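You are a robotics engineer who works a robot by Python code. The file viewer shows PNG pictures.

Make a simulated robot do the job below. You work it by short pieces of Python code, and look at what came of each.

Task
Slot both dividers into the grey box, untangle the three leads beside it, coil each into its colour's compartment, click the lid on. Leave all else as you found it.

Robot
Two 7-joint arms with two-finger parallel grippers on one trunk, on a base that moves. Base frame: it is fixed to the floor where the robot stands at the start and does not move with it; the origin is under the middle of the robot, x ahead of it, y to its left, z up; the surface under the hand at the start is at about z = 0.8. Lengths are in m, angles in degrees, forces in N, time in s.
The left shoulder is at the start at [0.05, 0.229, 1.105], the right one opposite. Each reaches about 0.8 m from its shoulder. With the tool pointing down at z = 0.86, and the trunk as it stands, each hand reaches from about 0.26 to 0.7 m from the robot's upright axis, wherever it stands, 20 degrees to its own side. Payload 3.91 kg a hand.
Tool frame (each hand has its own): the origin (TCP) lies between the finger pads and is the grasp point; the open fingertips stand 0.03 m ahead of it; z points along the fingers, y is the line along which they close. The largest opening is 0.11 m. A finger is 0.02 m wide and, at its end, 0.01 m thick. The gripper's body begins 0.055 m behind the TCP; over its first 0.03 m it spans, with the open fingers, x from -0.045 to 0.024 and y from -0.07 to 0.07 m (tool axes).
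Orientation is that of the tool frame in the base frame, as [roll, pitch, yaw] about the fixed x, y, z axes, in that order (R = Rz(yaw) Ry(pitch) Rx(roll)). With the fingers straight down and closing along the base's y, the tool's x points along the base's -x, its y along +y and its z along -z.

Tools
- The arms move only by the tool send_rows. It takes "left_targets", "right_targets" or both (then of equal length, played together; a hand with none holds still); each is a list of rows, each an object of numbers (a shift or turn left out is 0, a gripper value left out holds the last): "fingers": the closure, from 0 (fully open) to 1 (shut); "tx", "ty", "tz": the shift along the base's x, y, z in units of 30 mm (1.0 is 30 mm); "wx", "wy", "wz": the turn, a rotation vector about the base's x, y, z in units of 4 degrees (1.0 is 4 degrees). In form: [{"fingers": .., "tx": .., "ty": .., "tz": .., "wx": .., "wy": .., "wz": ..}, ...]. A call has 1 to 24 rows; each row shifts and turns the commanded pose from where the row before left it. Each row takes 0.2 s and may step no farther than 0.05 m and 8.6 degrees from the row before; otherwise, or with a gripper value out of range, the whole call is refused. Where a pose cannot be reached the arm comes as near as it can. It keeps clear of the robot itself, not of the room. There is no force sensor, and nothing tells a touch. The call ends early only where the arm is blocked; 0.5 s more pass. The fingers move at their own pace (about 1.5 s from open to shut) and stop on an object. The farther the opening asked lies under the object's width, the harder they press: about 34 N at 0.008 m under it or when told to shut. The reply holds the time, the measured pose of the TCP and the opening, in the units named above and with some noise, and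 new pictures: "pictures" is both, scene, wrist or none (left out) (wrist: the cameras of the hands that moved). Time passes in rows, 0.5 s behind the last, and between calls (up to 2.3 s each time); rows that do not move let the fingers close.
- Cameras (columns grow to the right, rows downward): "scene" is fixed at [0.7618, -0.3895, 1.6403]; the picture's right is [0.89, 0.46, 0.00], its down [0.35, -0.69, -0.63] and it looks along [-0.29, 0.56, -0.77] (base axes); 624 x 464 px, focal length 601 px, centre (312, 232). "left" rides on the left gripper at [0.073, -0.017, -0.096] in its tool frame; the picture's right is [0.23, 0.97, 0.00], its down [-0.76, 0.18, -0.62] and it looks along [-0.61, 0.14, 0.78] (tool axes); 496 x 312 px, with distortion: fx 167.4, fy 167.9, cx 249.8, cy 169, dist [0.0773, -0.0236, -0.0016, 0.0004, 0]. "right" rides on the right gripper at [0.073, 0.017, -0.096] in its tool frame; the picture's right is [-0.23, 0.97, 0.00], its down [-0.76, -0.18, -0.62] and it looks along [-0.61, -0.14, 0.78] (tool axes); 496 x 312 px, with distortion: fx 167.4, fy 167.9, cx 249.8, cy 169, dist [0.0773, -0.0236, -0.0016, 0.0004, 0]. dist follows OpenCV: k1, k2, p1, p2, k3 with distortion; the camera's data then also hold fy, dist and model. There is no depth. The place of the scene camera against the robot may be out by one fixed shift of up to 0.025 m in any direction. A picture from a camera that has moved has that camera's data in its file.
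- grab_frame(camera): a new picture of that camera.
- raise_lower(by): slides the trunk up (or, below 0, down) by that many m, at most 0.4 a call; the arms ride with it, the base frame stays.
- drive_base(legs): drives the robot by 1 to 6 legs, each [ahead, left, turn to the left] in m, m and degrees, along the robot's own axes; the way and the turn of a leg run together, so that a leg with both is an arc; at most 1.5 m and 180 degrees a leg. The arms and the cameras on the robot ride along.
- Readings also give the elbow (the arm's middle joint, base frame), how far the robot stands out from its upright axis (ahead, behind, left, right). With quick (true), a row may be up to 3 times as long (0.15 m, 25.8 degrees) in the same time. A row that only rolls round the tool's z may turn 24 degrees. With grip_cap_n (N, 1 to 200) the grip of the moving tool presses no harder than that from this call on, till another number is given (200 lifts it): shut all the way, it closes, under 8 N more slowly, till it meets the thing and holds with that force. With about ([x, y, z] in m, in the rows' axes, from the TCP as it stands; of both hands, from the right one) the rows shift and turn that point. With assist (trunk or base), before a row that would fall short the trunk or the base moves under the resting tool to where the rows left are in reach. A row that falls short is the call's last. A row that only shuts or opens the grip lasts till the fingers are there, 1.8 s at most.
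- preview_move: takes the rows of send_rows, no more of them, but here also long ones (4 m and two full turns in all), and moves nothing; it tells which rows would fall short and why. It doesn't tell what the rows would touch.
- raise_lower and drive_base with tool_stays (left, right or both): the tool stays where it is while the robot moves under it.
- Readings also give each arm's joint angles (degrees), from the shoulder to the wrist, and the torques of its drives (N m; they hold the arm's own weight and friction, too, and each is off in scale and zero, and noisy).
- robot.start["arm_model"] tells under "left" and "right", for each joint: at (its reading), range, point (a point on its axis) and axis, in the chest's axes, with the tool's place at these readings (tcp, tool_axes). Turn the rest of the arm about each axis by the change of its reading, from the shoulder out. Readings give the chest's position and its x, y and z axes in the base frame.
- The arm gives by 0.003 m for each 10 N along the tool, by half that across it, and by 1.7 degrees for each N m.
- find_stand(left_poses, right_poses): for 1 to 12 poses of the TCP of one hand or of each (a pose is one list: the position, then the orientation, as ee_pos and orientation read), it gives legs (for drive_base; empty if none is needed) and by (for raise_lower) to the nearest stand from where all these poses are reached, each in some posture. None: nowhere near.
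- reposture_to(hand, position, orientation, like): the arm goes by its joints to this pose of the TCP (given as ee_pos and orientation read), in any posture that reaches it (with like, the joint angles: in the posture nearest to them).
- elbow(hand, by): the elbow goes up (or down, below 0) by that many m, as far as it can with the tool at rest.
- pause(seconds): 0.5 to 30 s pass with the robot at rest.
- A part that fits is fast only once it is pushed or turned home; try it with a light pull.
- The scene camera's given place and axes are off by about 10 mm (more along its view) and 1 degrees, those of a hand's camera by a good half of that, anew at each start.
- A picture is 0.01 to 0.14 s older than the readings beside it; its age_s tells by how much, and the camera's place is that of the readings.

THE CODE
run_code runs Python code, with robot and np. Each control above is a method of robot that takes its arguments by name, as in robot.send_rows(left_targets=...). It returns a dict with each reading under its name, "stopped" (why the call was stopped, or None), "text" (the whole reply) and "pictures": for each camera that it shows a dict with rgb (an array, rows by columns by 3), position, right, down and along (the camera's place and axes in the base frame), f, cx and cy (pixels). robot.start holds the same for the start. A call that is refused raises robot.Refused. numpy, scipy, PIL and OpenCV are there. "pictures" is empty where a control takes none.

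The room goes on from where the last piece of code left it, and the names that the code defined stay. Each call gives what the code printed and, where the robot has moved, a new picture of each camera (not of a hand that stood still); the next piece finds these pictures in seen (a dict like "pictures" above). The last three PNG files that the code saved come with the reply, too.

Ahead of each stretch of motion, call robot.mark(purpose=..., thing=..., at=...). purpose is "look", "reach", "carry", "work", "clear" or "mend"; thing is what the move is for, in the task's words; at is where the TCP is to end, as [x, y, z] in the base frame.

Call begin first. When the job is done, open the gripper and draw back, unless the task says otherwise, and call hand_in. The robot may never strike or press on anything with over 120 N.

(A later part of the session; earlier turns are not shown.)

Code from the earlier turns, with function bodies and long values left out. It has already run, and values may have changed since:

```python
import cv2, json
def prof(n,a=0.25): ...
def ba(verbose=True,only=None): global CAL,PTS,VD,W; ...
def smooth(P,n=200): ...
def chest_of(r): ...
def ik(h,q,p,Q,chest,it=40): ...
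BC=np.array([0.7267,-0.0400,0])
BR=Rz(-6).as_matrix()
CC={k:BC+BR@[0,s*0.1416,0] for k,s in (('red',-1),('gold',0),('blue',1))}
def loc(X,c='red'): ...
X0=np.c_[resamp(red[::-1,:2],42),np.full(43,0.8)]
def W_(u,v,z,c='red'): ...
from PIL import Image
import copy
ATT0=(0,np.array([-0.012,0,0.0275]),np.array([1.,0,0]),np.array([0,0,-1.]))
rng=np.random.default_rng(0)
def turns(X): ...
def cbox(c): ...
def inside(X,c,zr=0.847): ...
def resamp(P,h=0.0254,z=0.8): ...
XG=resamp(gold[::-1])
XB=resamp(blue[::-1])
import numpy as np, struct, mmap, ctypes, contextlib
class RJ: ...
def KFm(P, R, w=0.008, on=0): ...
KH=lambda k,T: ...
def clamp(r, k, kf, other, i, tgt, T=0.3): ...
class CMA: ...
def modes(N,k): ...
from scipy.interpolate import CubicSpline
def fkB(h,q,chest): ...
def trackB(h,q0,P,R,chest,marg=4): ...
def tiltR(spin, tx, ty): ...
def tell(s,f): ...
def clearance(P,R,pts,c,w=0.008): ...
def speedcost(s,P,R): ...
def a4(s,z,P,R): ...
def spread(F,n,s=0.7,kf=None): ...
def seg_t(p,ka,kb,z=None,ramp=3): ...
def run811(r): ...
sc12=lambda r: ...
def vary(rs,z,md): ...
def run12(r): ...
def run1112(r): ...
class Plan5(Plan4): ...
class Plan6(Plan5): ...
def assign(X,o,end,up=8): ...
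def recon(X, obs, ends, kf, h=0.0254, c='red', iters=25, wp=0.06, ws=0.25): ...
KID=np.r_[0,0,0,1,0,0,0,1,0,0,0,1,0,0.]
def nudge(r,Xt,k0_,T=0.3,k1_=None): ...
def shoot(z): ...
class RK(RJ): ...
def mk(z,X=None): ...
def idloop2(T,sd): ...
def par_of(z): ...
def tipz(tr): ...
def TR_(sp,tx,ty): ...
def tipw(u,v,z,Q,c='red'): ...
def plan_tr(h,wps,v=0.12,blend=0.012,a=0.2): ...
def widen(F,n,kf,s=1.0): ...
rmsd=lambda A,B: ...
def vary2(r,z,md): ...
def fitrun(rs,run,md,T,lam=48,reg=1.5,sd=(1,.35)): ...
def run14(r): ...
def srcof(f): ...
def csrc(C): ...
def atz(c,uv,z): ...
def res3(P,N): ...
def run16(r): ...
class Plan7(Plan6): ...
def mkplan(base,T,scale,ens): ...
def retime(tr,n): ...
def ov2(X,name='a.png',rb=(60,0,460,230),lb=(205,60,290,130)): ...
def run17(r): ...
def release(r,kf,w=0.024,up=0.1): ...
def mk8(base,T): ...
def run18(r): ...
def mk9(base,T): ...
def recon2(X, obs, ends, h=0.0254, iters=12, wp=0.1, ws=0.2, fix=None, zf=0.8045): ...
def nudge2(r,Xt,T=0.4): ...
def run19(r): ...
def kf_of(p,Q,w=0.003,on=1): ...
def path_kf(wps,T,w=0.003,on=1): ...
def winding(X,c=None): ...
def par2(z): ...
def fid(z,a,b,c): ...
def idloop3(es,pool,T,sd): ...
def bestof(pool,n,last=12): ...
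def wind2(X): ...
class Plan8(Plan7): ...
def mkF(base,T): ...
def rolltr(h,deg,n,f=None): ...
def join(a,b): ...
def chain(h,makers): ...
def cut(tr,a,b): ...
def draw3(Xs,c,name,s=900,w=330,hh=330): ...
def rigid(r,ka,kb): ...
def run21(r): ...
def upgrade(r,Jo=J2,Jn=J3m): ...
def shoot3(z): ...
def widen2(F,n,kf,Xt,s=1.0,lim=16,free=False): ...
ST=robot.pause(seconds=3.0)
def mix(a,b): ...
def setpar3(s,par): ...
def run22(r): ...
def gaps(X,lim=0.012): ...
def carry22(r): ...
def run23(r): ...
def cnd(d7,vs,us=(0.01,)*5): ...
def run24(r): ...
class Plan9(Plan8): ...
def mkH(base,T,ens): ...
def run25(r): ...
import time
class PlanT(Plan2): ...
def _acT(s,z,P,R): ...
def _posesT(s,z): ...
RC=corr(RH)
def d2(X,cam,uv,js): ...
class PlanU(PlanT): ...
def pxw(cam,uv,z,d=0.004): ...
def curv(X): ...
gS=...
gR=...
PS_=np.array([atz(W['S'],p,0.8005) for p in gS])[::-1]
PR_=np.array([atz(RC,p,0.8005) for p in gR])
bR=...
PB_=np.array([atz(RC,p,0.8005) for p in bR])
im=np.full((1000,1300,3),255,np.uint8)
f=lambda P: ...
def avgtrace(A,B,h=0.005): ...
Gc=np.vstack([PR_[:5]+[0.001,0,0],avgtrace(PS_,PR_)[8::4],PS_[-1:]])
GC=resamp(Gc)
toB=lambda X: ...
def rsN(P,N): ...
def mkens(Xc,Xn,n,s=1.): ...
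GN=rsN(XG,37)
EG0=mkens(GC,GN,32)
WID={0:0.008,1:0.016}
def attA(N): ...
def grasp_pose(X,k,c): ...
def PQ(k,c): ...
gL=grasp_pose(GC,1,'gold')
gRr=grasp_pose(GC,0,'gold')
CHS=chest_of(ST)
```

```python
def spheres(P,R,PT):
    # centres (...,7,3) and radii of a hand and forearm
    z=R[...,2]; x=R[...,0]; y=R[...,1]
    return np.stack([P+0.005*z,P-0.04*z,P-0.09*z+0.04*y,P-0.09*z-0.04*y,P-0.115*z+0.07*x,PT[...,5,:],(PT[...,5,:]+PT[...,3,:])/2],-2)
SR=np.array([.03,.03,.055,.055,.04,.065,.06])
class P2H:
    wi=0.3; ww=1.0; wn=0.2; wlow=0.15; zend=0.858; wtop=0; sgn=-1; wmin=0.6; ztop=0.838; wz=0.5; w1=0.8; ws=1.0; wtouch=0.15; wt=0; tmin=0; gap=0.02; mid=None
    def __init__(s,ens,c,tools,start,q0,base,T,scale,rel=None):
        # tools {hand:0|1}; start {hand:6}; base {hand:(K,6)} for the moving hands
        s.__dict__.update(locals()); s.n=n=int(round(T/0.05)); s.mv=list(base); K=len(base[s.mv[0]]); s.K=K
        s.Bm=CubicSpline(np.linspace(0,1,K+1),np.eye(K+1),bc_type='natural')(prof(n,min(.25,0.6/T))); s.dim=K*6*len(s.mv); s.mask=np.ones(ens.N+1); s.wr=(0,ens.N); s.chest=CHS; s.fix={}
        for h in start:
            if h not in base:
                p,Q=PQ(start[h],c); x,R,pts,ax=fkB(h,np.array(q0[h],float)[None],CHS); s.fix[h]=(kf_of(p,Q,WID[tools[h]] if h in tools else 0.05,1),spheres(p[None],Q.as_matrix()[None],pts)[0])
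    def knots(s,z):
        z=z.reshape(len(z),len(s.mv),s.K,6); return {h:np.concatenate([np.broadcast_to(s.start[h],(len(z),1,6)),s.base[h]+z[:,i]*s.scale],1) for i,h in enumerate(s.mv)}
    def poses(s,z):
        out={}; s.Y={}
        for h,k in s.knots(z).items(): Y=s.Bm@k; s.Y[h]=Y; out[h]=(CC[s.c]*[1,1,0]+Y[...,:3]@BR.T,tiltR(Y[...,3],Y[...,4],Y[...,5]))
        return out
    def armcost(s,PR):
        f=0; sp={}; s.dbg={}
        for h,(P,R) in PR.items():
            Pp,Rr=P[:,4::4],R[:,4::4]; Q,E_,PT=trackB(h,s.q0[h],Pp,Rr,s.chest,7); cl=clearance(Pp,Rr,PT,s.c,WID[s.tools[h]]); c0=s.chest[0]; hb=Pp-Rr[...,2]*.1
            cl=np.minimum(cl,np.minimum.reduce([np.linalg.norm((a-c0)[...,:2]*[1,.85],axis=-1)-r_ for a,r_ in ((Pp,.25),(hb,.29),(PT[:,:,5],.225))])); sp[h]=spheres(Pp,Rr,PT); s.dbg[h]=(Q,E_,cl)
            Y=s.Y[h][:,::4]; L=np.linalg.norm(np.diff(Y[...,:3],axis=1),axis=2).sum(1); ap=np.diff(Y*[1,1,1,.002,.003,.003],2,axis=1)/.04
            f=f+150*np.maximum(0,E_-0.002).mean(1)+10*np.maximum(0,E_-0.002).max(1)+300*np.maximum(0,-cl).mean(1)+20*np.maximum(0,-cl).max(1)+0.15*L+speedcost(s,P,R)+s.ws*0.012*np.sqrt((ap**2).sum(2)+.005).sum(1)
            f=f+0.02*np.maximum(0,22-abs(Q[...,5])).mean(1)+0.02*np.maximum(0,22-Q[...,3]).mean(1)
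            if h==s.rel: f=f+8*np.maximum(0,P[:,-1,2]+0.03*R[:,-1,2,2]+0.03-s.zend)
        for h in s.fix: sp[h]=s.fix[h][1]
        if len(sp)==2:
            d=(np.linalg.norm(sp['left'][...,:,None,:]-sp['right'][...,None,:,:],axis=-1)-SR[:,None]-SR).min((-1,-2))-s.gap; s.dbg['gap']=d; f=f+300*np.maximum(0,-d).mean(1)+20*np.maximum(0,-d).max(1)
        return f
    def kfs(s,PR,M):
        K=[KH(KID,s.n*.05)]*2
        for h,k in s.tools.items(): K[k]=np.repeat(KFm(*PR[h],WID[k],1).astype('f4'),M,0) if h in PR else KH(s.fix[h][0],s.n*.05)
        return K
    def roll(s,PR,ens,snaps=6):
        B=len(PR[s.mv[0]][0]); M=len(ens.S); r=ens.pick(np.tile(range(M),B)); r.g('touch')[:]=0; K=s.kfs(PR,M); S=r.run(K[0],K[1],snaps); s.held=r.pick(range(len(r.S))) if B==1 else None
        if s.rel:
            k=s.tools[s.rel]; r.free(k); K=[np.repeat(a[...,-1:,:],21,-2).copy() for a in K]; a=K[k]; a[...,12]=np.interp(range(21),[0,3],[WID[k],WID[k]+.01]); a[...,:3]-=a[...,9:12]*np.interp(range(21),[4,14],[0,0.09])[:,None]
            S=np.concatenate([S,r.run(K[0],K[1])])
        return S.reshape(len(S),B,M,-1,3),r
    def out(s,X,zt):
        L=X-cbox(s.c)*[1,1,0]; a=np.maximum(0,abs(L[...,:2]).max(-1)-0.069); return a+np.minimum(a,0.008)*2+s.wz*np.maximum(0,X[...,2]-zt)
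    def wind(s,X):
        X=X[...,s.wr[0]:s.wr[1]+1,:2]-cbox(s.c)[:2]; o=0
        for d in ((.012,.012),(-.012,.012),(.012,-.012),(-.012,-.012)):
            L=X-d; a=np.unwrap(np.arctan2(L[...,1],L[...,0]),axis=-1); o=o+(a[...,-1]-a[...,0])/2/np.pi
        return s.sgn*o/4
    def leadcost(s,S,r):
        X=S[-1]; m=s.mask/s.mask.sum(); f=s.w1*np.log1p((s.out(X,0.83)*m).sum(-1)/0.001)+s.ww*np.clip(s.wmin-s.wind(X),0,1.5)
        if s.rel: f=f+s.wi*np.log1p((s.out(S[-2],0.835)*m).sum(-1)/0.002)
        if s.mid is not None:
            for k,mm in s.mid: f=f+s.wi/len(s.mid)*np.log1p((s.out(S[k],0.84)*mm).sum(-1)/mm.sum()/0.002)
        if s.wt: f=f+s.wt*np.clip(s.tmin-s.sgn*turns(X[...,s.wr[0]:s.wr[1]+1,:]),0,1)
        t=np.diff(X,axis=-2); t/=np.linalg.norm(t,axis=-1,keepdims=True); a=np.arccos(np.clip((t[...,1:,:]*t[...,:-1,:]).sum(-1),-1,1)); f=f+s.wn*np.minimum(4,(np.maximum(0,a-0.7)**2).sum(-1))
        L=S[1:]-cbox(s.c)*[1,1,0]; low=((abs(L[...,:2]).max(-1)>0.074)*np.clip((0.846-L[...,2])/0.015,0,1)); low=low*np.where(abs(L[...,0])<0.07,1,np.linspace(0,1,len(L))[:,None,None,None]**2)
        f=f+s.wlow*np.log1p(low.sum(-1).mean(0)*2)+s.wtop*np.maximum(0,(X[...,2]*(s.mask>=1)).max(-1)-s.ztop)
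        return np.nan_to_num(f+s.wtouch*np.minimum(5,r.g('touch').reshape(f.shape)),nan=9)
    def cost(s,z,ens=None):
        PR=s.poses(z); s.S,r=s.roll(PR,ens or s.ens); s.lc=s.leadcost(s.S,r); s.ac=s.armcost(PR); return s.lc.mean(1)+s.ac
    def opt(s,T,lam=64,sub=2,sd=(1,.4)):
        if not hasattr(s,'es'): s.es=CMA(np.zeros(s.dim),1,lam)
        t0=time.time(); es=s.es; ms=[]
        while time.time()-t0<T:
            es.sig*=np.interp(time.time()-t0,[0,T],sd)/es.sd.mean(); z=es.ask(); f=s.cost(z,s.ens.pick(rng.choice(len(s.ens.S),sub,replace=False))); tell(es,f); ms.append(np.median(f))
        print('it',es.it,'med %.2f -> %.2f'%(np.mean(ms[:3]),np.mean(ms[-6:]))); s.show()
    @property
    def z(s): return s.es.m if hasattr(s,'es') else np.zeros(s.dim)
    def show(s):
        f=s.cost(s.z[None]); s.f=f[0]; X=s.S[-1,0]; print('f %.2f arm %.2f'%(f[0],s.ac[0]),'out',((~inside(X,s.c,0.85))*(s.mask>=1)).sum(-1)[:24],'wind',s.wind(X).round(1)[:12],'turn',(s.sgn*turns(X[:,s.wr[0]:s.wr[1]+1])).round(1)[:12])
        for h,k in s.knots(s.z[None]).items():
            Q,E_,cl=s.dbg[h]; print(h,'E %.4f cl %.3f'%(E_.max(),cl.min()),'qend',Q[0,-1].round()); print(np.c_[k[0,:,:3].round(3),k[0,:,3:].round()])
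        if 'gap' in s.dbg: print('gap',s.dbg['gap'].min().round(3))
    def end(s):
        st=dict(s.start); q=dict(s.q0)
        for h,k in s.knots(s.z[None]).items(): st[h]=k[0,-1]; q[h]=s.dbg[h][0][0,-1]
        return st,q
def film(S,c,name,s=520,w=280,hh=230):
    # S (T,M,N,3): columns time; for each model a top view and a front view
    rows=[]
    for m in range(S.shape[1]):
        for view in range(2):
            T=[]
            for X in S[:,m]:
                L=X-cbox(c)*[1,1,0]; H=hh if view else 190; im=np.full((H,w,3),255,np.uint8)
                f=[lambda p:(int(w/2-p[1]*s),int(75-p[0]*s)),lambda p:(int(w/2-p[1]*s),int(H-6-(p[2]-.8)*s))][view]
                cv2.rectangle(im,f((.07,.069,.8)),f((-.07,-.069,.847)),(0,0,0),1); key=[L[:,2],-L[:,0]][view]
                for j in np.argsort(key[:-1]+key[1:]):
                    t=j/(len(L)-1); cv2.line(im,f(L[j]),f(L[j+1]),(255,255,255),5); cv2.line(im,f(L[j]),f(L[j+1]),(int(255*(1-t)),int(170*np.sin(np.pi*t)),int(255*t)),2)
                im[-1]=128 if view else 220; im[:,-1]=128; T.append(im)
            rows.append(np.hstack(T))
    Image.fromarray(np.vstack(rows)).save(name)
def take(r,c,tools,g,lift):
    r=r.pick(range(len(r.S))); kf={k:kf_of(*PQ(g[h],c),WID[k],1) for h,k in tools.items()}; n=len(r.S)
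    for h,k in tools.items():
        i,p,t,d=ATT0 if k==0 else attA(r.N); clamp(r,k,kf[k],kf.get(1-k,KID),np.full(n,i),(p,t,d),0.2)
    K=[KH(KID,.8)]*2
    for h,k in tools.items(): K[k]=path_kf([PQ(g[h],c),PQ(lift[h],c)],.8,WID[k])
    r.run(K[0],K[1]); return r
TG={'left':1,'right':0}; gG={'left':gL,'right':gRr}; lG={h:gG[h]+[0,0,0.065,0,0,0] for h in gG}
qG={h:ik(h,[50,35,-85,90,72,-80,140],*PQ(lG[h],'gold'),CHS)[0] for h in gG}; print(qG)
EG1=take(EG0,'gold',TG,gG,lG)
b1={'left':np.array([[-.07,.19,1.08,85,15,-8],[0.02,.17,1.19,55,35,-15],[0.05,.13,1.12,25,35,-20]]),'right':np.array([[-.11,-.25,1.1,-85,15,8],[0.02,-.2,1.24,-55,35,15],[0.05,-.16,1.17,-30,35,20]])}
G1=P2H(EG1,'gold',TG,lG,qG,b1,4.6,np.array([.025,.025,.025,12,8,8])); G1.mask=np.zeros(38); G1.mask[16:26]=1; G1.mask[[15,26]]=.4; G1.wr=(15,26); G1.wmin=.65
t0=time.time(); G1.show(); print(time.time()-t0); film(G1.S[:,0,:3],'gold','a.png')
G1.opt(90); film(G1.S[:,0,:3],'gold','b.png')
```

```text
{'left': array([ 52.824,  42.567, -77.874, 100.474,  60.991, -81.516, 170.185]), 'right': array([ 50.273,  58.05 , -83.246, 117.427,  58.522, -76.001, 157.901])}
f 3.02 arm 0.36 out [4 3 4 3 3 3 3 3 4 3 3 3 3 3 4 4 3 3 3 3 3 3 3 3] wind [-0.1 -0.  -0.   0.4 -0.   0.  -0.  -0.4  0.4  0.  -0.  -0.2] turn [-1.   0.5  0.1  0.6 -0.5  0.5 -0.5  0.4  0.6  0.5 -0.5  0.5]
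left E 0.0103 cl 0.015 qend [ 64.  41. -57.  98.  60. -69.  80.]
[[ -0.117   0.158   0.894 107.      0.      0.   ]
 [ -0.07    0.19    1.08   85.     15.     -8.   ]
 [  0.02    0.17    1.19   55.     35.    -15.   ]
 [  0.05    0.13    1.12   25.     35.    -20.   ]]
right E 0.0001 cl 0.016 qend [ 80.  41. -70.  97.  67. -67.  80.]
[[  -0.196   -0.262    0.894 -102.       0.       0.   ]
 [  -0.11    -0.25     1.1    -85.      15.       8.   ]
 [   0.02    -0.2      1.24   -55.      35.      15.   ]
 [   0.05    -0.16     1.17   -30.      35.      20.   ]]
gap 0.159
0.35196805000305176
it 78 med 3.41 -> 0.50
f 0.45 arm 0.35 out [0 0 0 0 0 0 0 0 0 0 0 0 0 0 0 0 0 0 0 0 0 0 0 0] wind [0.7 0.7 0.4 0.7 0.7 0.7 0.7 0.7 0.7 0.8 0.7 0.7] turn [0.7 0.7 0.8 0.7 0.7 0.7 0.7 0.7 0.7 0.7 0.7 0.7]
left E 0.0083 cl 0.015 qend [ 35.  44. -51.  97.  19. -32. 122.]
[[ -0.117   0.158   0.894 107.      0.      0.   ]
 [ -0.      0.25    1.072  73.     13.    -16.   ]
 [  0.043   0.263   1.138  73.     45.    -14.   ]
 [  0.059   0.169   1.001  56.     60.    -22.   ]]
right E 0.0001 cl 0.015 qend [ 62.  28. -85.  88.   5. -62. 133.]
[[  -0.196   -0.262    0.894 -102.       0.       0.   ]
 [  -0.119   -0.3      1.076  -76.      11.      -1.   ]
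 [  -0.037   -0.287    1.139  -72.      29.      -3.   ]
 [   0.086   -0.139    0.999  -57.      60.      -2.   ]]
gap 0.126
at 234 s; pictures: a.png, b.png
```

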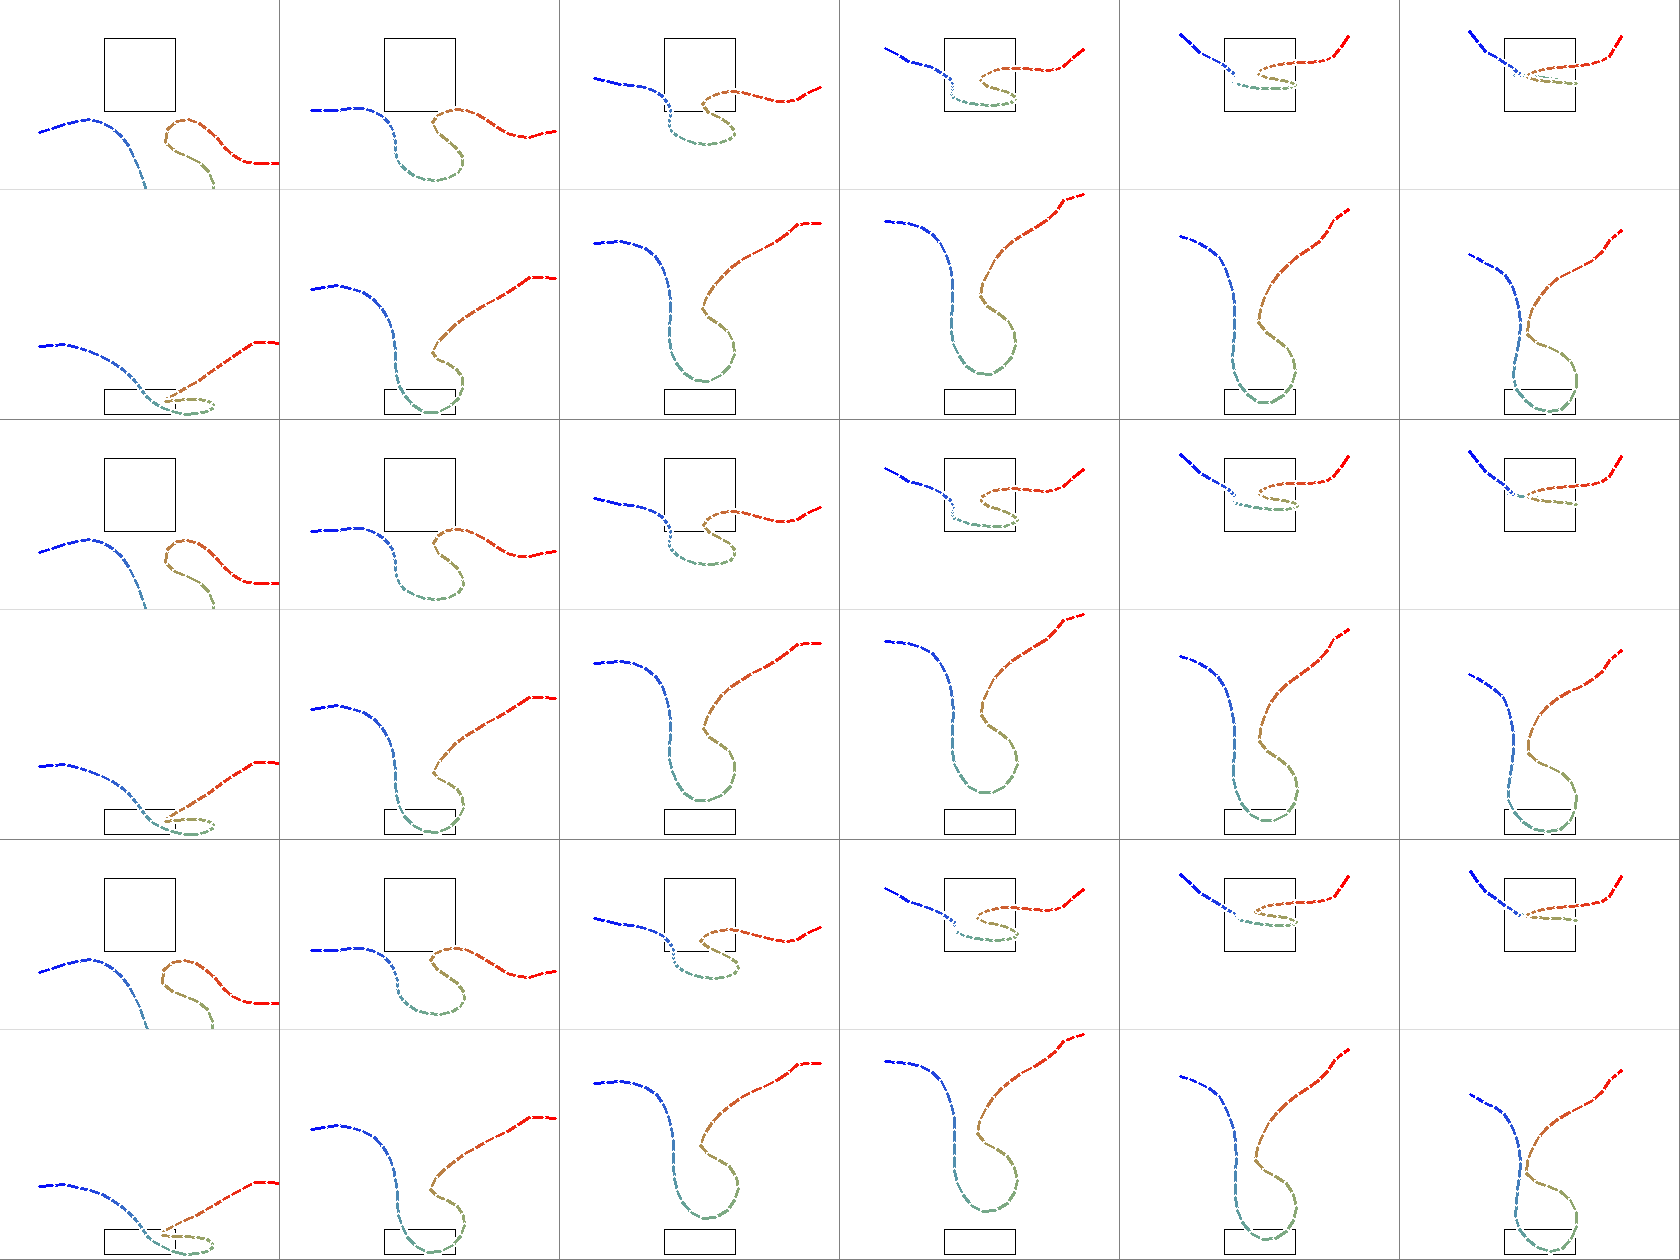

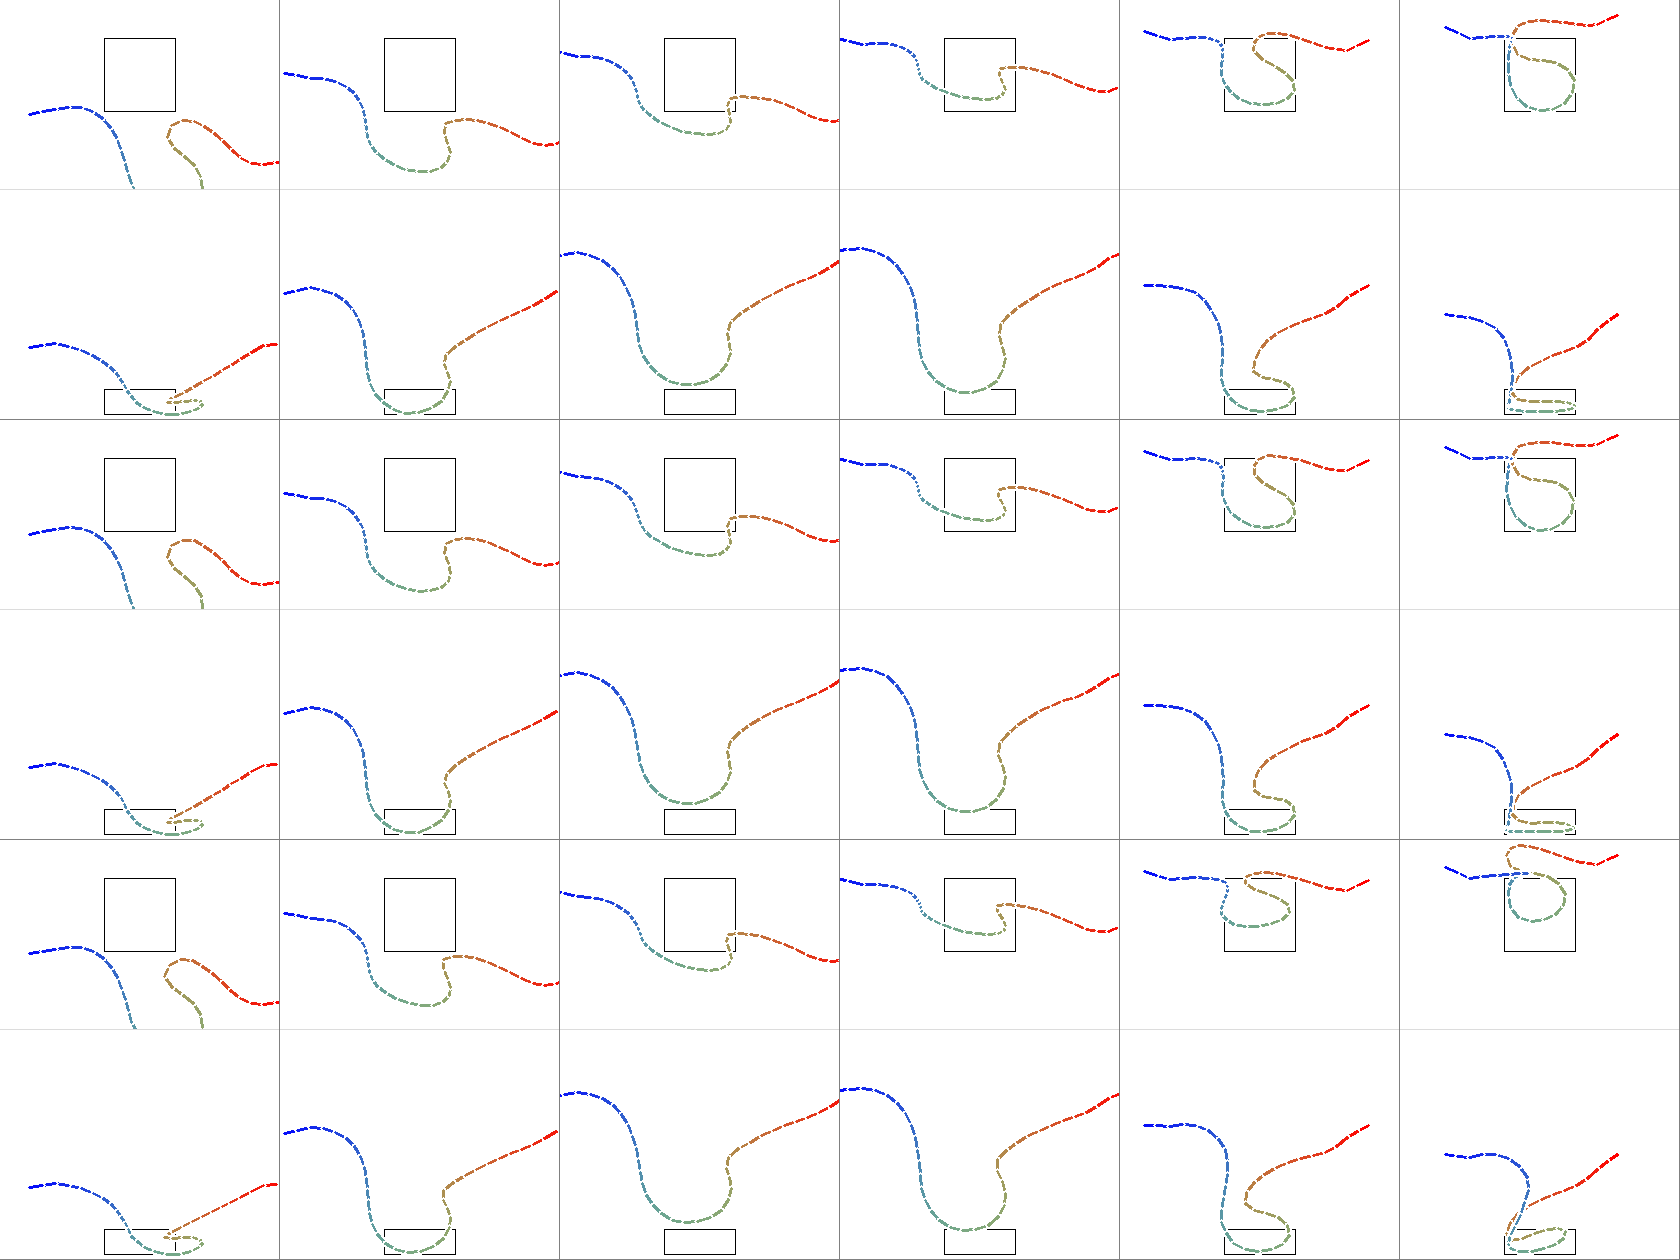

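```python
def _kn(s,z):
    op=getattr(s,'op',s.mv); z=z.reshape(len(z),len(op),s.K,6)
    return {h:np.concatenate([np.broadcast_to(s.start[h],(len(z),1,6)),s.base[h]+(z[:,op.index(h)]*s.scale if h in op else np.zeros((len(z),1,1)))],1) for h in s.mv}
P2H.knots=_kn
def only(p,h): p.op=[h]; p.dim=p.K*6; return p
def msk(N,a,b,soft=0.4):
    m=np.zeros(N+1); m[a:b+1]=1
    if a>0: m[a-1]=soft
    if b<N: m[b+1]=soft
    return m
st,q=G1.end(); G1.cost(G1.z[None]); EG2=G1.held; EG2=EG2.pick(np.where(G1.lc[0]<0.4)[0]); print(len(EG2.S))
SC=np.array([.03,.03,.02,20,10,10])
def park(a,b,K): return a+(np.array(b)-a)*np.clip(np.arange(1,K+1)/2,0,1)[:,None]
def mkR(spins,ens=EG2,T=7):
    b=np.c_[[[0.02,-0.04,1.06],[-.08,0.0,1.04],[-.11,-.07,.99],[-.03,-.08,.93],[.025,-.025,.855]],spins,[60,45,30,20,15],[0,5,5,5,5]]
    p=only(P2H(ens,'gold',TG,st,q,{'left':park(st['left'],[0.05,.23,.97,56,45,-20],5),'right':b},T,SC,'right'),'right'); p.mask=msk(37,0,24); p.wr=(0,25); p.wmin=1.55; p.wt=.7; p.tmin=1.45; p.wtop=8; return p
RA=mkR([-45,-25,0,20,40]); RB=mkR([-10,50,110,170,220],T=8.5)
for p,nm in ((RA,'a.png'),(RB,'b.png')): p.opt(120); film(p.S[:,0,:3],'gold',nm)
```

```text
30
it 63 med 3.01 -> 1.20
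f 1.17 arm 0.15 out [0 0 0 0 0 0 0 0 0 0 0 0 0 0 0 0 0 0 0 0 0 0 0 0] wind [1.6 1.6 1.3 1.6 1.6 1.6 1.4 1.6 1.6 1.6 1.6 1.6] turn [0.4 0.4 0.4 0.4 0.4 0.4 0.4 0.4 0.4 0.4 0.4 0.4]
left E 0.0000 cl 0.053 qend [ 43.  52. -58.  92.  51. -35. 102.]
[[  0.059   0.169   1.001  56.     60.    -22.   ]
 [  0.054   0.199   0.985  56.     52.    -21.   ]
 [  0.05    0.23    0.97   56.     45.    -20.   ]
 [  0.05    0.23    0.97   56.     45.    -20.   ]
 [  0.05    0.23    0.97   56.     45.    -20.   ]
 [  0.05    0.23    0.97   56.     45.    -20.   ]]
right E 0.0001 cl 0.008 qend [ 60.   0. -83.  44.  62. -65.  52.]
[[  0.086  -0.139   0.999 -57.     60.     -2.   ]
 [ -0.     -0.06    1.019 -19.     63.      6.   ]
 [  0.002  -0.011   1.01    1.     46.     16.   ]
 [ -0.005   0.016   0.965   8.     44.      6.   ]
 [ -0.051  -0.002   0.904  -2.     24.     -5.   ]
 [  0.022  -0.029   0.849 -12.      8.      5.   ]]
gap 0.039
it 57 med 4.01 -> 1.31
f 0.92 arm 0.18 out [0 0 0 0 0 0 0 0 0 0 0 0 0 0 0 0 0 0 0 0 0 0 0 0] wind [1.9 1.1 2.  2.1 1.6 1.6 2.1 1.5 1.6 1.3 1.3 2. ] turn [1.9 1.9 0.9 1.9 1.9 1.  1.9 0.9 0.9 0.9 0.9 0.9]
left E 0.0000 cl 0.053 qend [ 42.  52. -57.  92.  51. -35. 101.]
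[[  0.059   0.169   1.001  56.     60.    -22.   ]
 [  0.054   0.199   0.985  56.     52.    -21.   ]
 [  0.05    0.23    0.97   56.     45.    -20.   ]
 [  0.05    0.23    0.97   56.     45.    -20.   ]
 [  0.05    0.23    0.97   56.     45.    -20.   ]
 [  0.05    0.23    0.97   56.     45.    -20.   ]]
right E 0.0002 cl 0.002 qend [  66.   -5. -102.   38.   98.  -59. -144.]
[[  0.086  -0.139   0.999 -57.     60.     -2.   ]
 [  0.042  -0.084   1.11   -3.     61.      6.   ]
 [ -0.044  -0.065   0.998  49.     41.     12.   ]
 [ -0.061  -0.017   0.969  95.     16.     20.   ]
 [ -0.044  -0.048   0.948 138.     10.     11.   ]
 [ -0.026   0.029   0.843 178.     -5.     15.   ]]
gap 0.077
at 234 s; pictures: a.png, b.png
```

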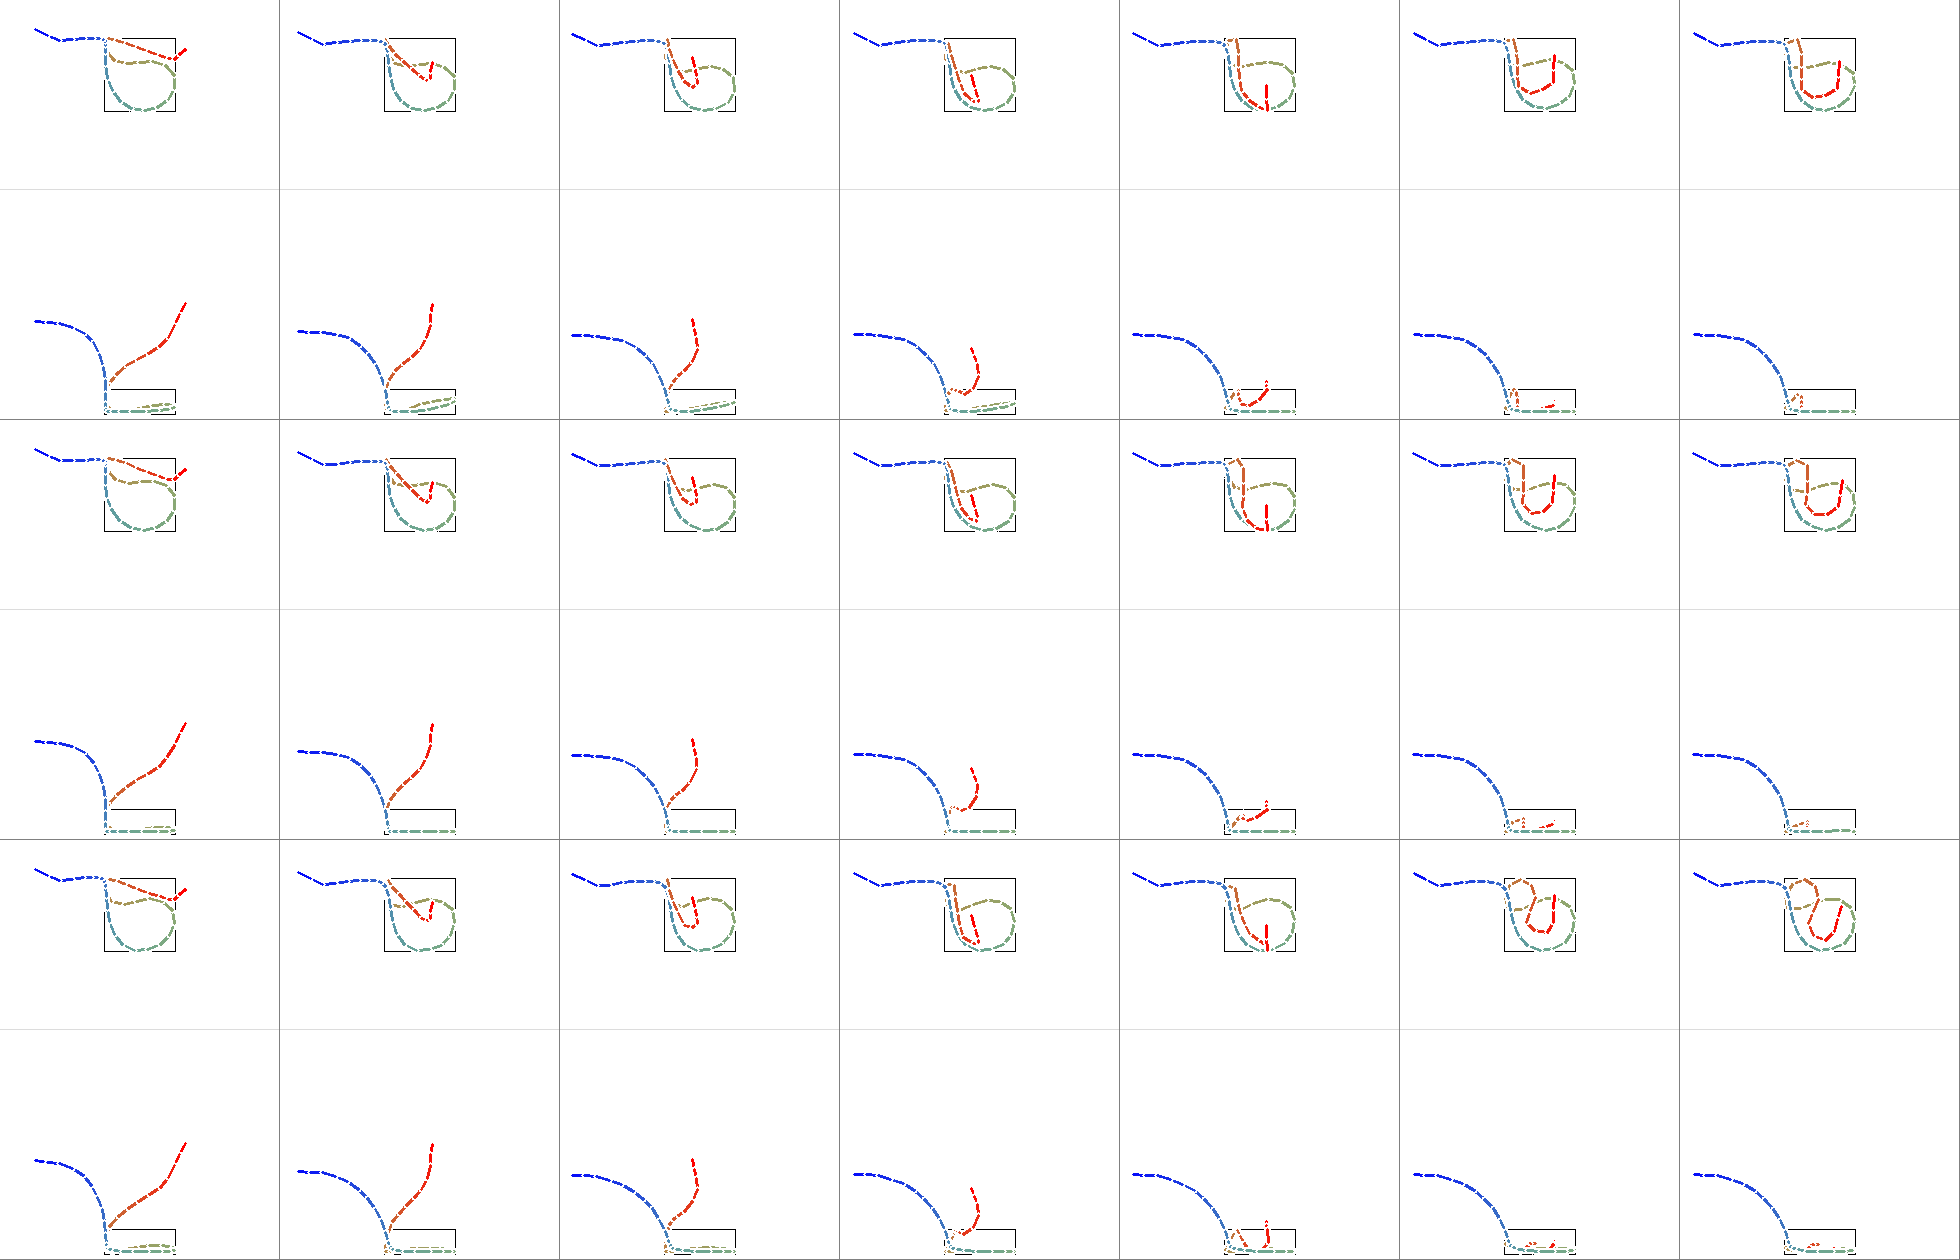

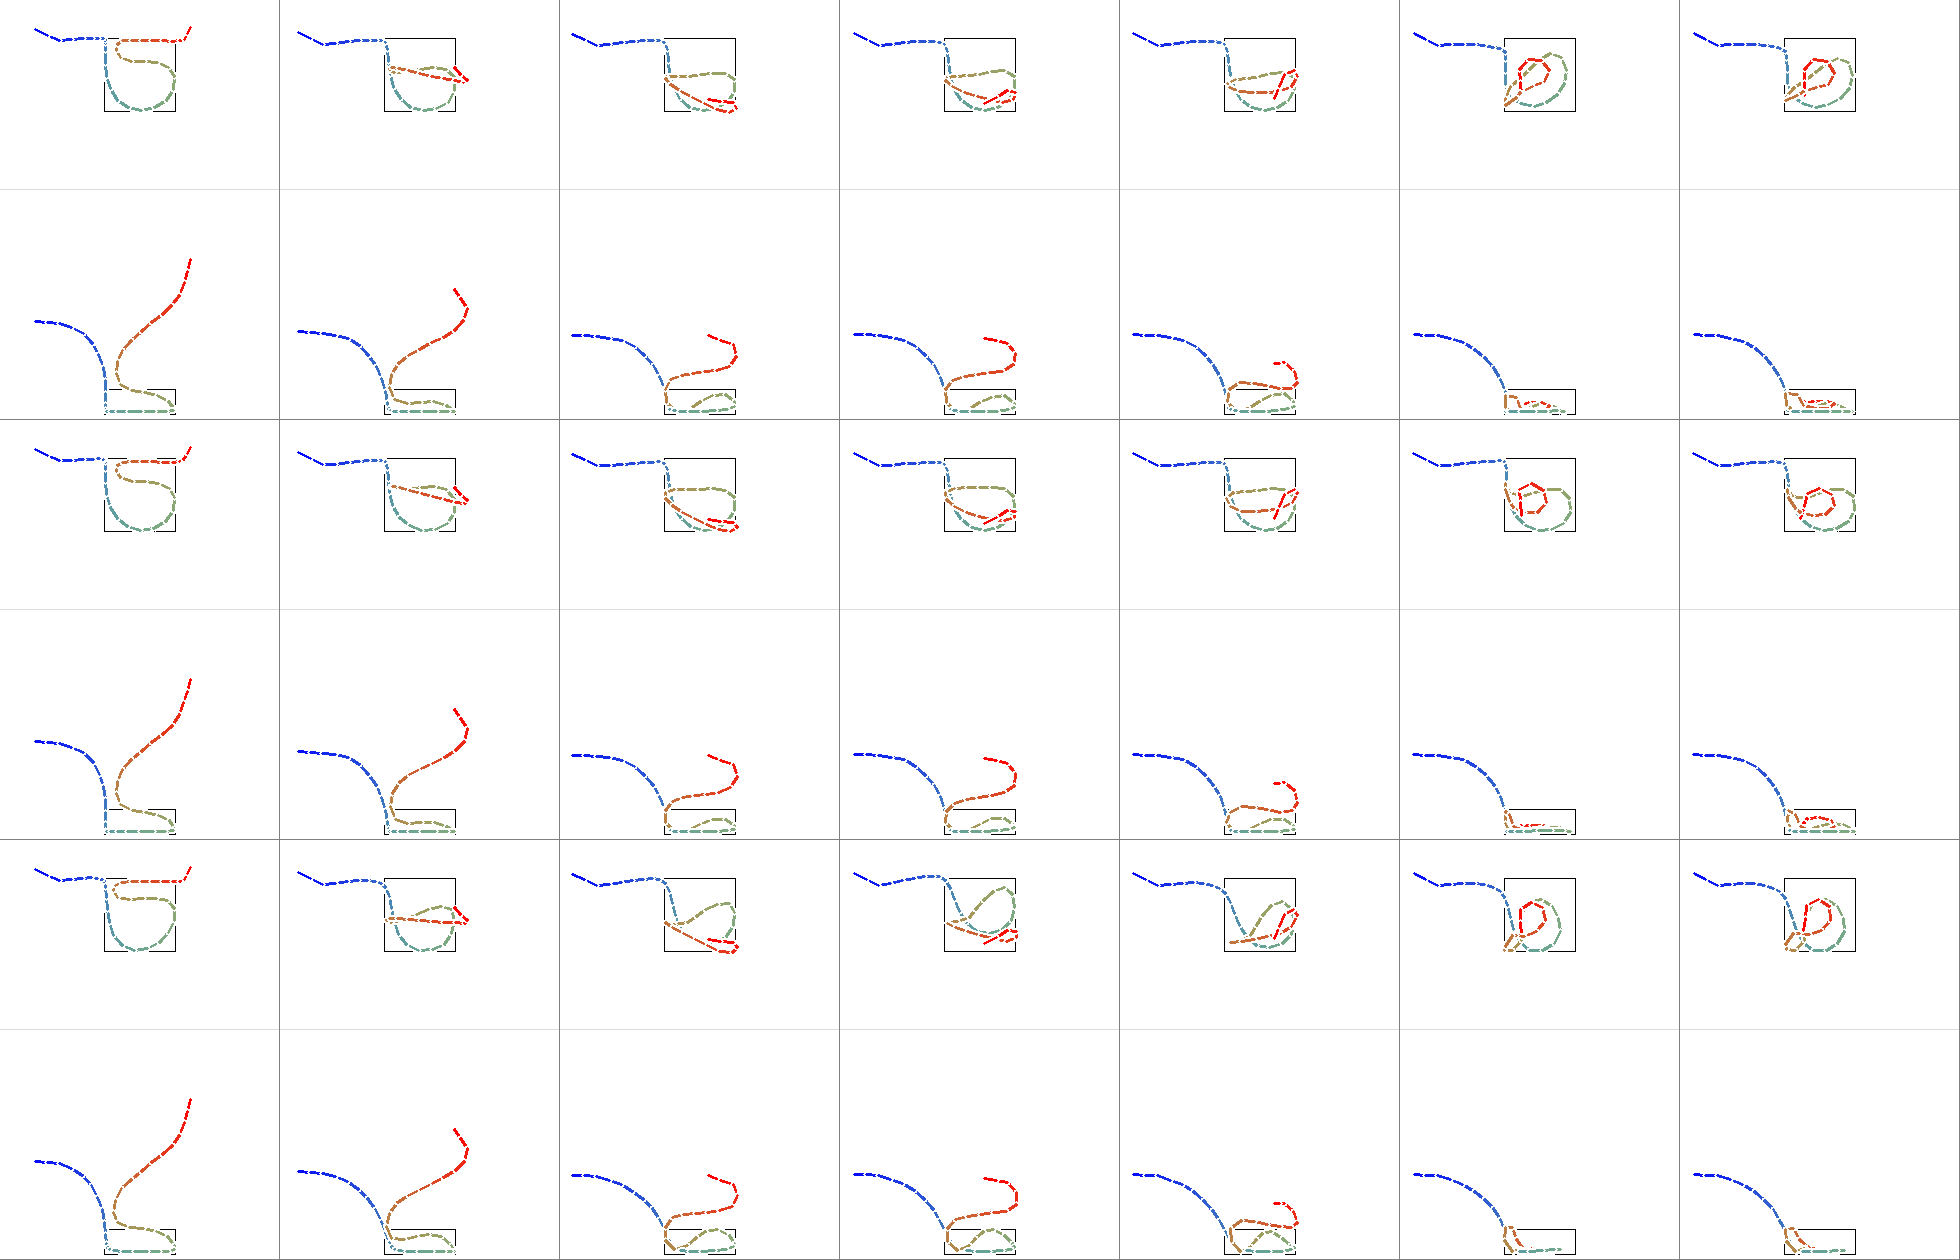

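```python
def neat(s,X):
    X=X[...,s.wr[0]:s.wr[1]+1,:]-cbox(s.c)*[1,1,0]; t=np.diff(X,axis=-2); t/=np.linalg.norm(t,axis=-1,keepdims=True); m=(X[...,1:,:2]+X[...,:-1,:2])/2; r=np.linalg.norm(m,axis=-1)
    return (1-s.sgn*(m[...,0]*t[...,1]-m[...,1]*t[...,0])/np.maximum(r,0.04)).mean(-1)
_lc0=P2H.leadcost
P2H.wneat=0; P2H.neat=neat
P2H.leadcost=lambda s,S,r:_lc0(s,S,r)+s.wneat*np.nan_to_num(s.neat(S[-1]),nan=2)
def again(p,ens=None,**kw):
    b={h:k[0,1:].copy() for h,k in p.knots(p.z[None]).items()}; n=copy.copy(p); n.base=b; n.ens=ens or p.ens
    if hasattr(n,'es'): del n.es
    n.__dict__.update(kw); return n
RB2=again(RB,wneat=4,wn=0.5,wt=0.5); RB2.opt(200,64,2,(1.2,.4)); film(RB2.S[:,0,:3],'gold','a.png'); print(RB2.neat(RB2.S[-1,0]).round(2))
RC_=mkR([-30,10,50,80,110],T=7.5); RC_.base['right'][:,:3]=[[0.0,-0.1,1.12],[-.14,-0.03,1.06],[-.16,-.09,.99],[-.04,-.1,.93],[.03,0.0,.855]]; RC_.wneat=4; RC_.wn=.5; RC_.wt=.5; RC_.opt(200,64,2,(1.3,.4)); film(RC_.S[:,0,:3],'gold','b.png'); print(RC_.neat(RC_.S[-1,0]).round(2))
```

```text
it 98 med 6.26 -> 1.14
f 1.04 arm 0.30 out [0 0 0 0 0 0 0 0 0 2 0 0 0 0 0 0 0 0 0 0 0 0 0 0] wind [1.7 1.7 1.7 1.7 1.7 1.7 1.7 1.7 1.7 1.7 1.2 1.7] turn [1.6 1.5 1.6 1.6 1.6 1.5 1.5 1.6 1.6 1.6 0.6 1.5]
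left E 0.0000 cl 0.053 qend [ 42.  52. -57.  92.  51. -35. 101.]
[[  0.059   0.169   1.001  56.     60.    -22.   ]
 [  0.054   0.199   0.985  56.     52.    -21.   ]
 [  0.05    0.23    0.97   56.     45.    -20.   ]
 [  0.05    0.23    0.97   56.     45.    -20.   ]
 [  0.05    0.23    0.97   56.     45.    -20.   ]
 [  0.05    0.23    0.97   56.     45.    -20.   ]]
right E 0.0007 cl 0.002 qend [  66.    3. -100.   42.   99.  -46.  -14.]
[[  0.086  -0.139   0.999 -57.     60.     -2.   ]
 [  0.063  -0.289   1.139 -21.     69.     24.   ]
 [ -0.131  -0.138   0.969   9.     23.     26.   ]
 [ -0.15   -0.1     0.939  39.     29.     25.   ]
 [ -0.083   0.055   0.99   67.     -9.     16.   ]
 [  0.03   -0.018   0.843  40.      6.     22.   ]]
gap 0.044
[0.04 0.03 0.08 0.04 0.04 0.02 0.02 0.06 0.05 0.21 0.25 0.08 0.16 0.05 0.12 0.16 0.03 0.06 0.03 0.02 0.1  0.28 0.03 0.06 0.04 0.02 0.22 0.18 0.02 0.14]
it 111 med 7.58 -> 1.26
f 0.91 arm 0.31 out [0 0 0 0 0 0 0 0 0 0 3 0 0 0 1 3 0 0 0 0 4 0 0 0] wind [1.7 1.7 1.7 1.7 1.6 1.6 1.7 1.6 1.7 1.6 1.6 1.6] turn [1.5 1.5 1.5 1.5 1.5 1.5 1.5 1.5 1.5 1.5 1.5 1.5]
left E 0.0000 cl 0.053 qend [ 43.  52. -58.  92.  51. -35. 102.]
[[  0.059   0.169   1.001  56.     60.    -22.   ]
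 [  0.054   0.199   0.985  56.     52.    -21.   ]
 [  0.05    0.23    0.97   56.     45.    -20.   ]
 [  0.05    0.23    0.97   56.     45.    -20.   ]
 [  0.05    0.23    0.97   56.     45.    -20.   ]
 [  0.05    0.23    0.97   56.     45.    -20.   ]]
right E 0.0001 cl 0.002 qend [ 66.   5. -98.  45.  89. -51.   3.]
[[  0.086  -0.139   0.999 -57.     60.     -2.   ]
 [  0.117  -0.226   1.174 -27.     68.      1.   ]
 [ -0.068  -0.13    1.077   2.     41.     11.   ]
 [ -0.156  -0.14    0.969  26.     35.     10.   ]
 [ -0.056   0.06    1.016  55.     12.     30.   ]
 [  0.021  -0.034   0.842  30.      5.     16.   ]]
gap 0.049
[0.03 0.02 0.04 0.03 0.02 0.02 0.01 0.04 0.03 0.06 0.1  0.05 0.12 0.03 0.08 0.15 0.03 0.04 0.03 0.04 0.11 0.04 0.03 0.04 0.03 0.03 0.1  0.25 0.03 0.17]
at 234 s; pictures: a.png, b.png
```

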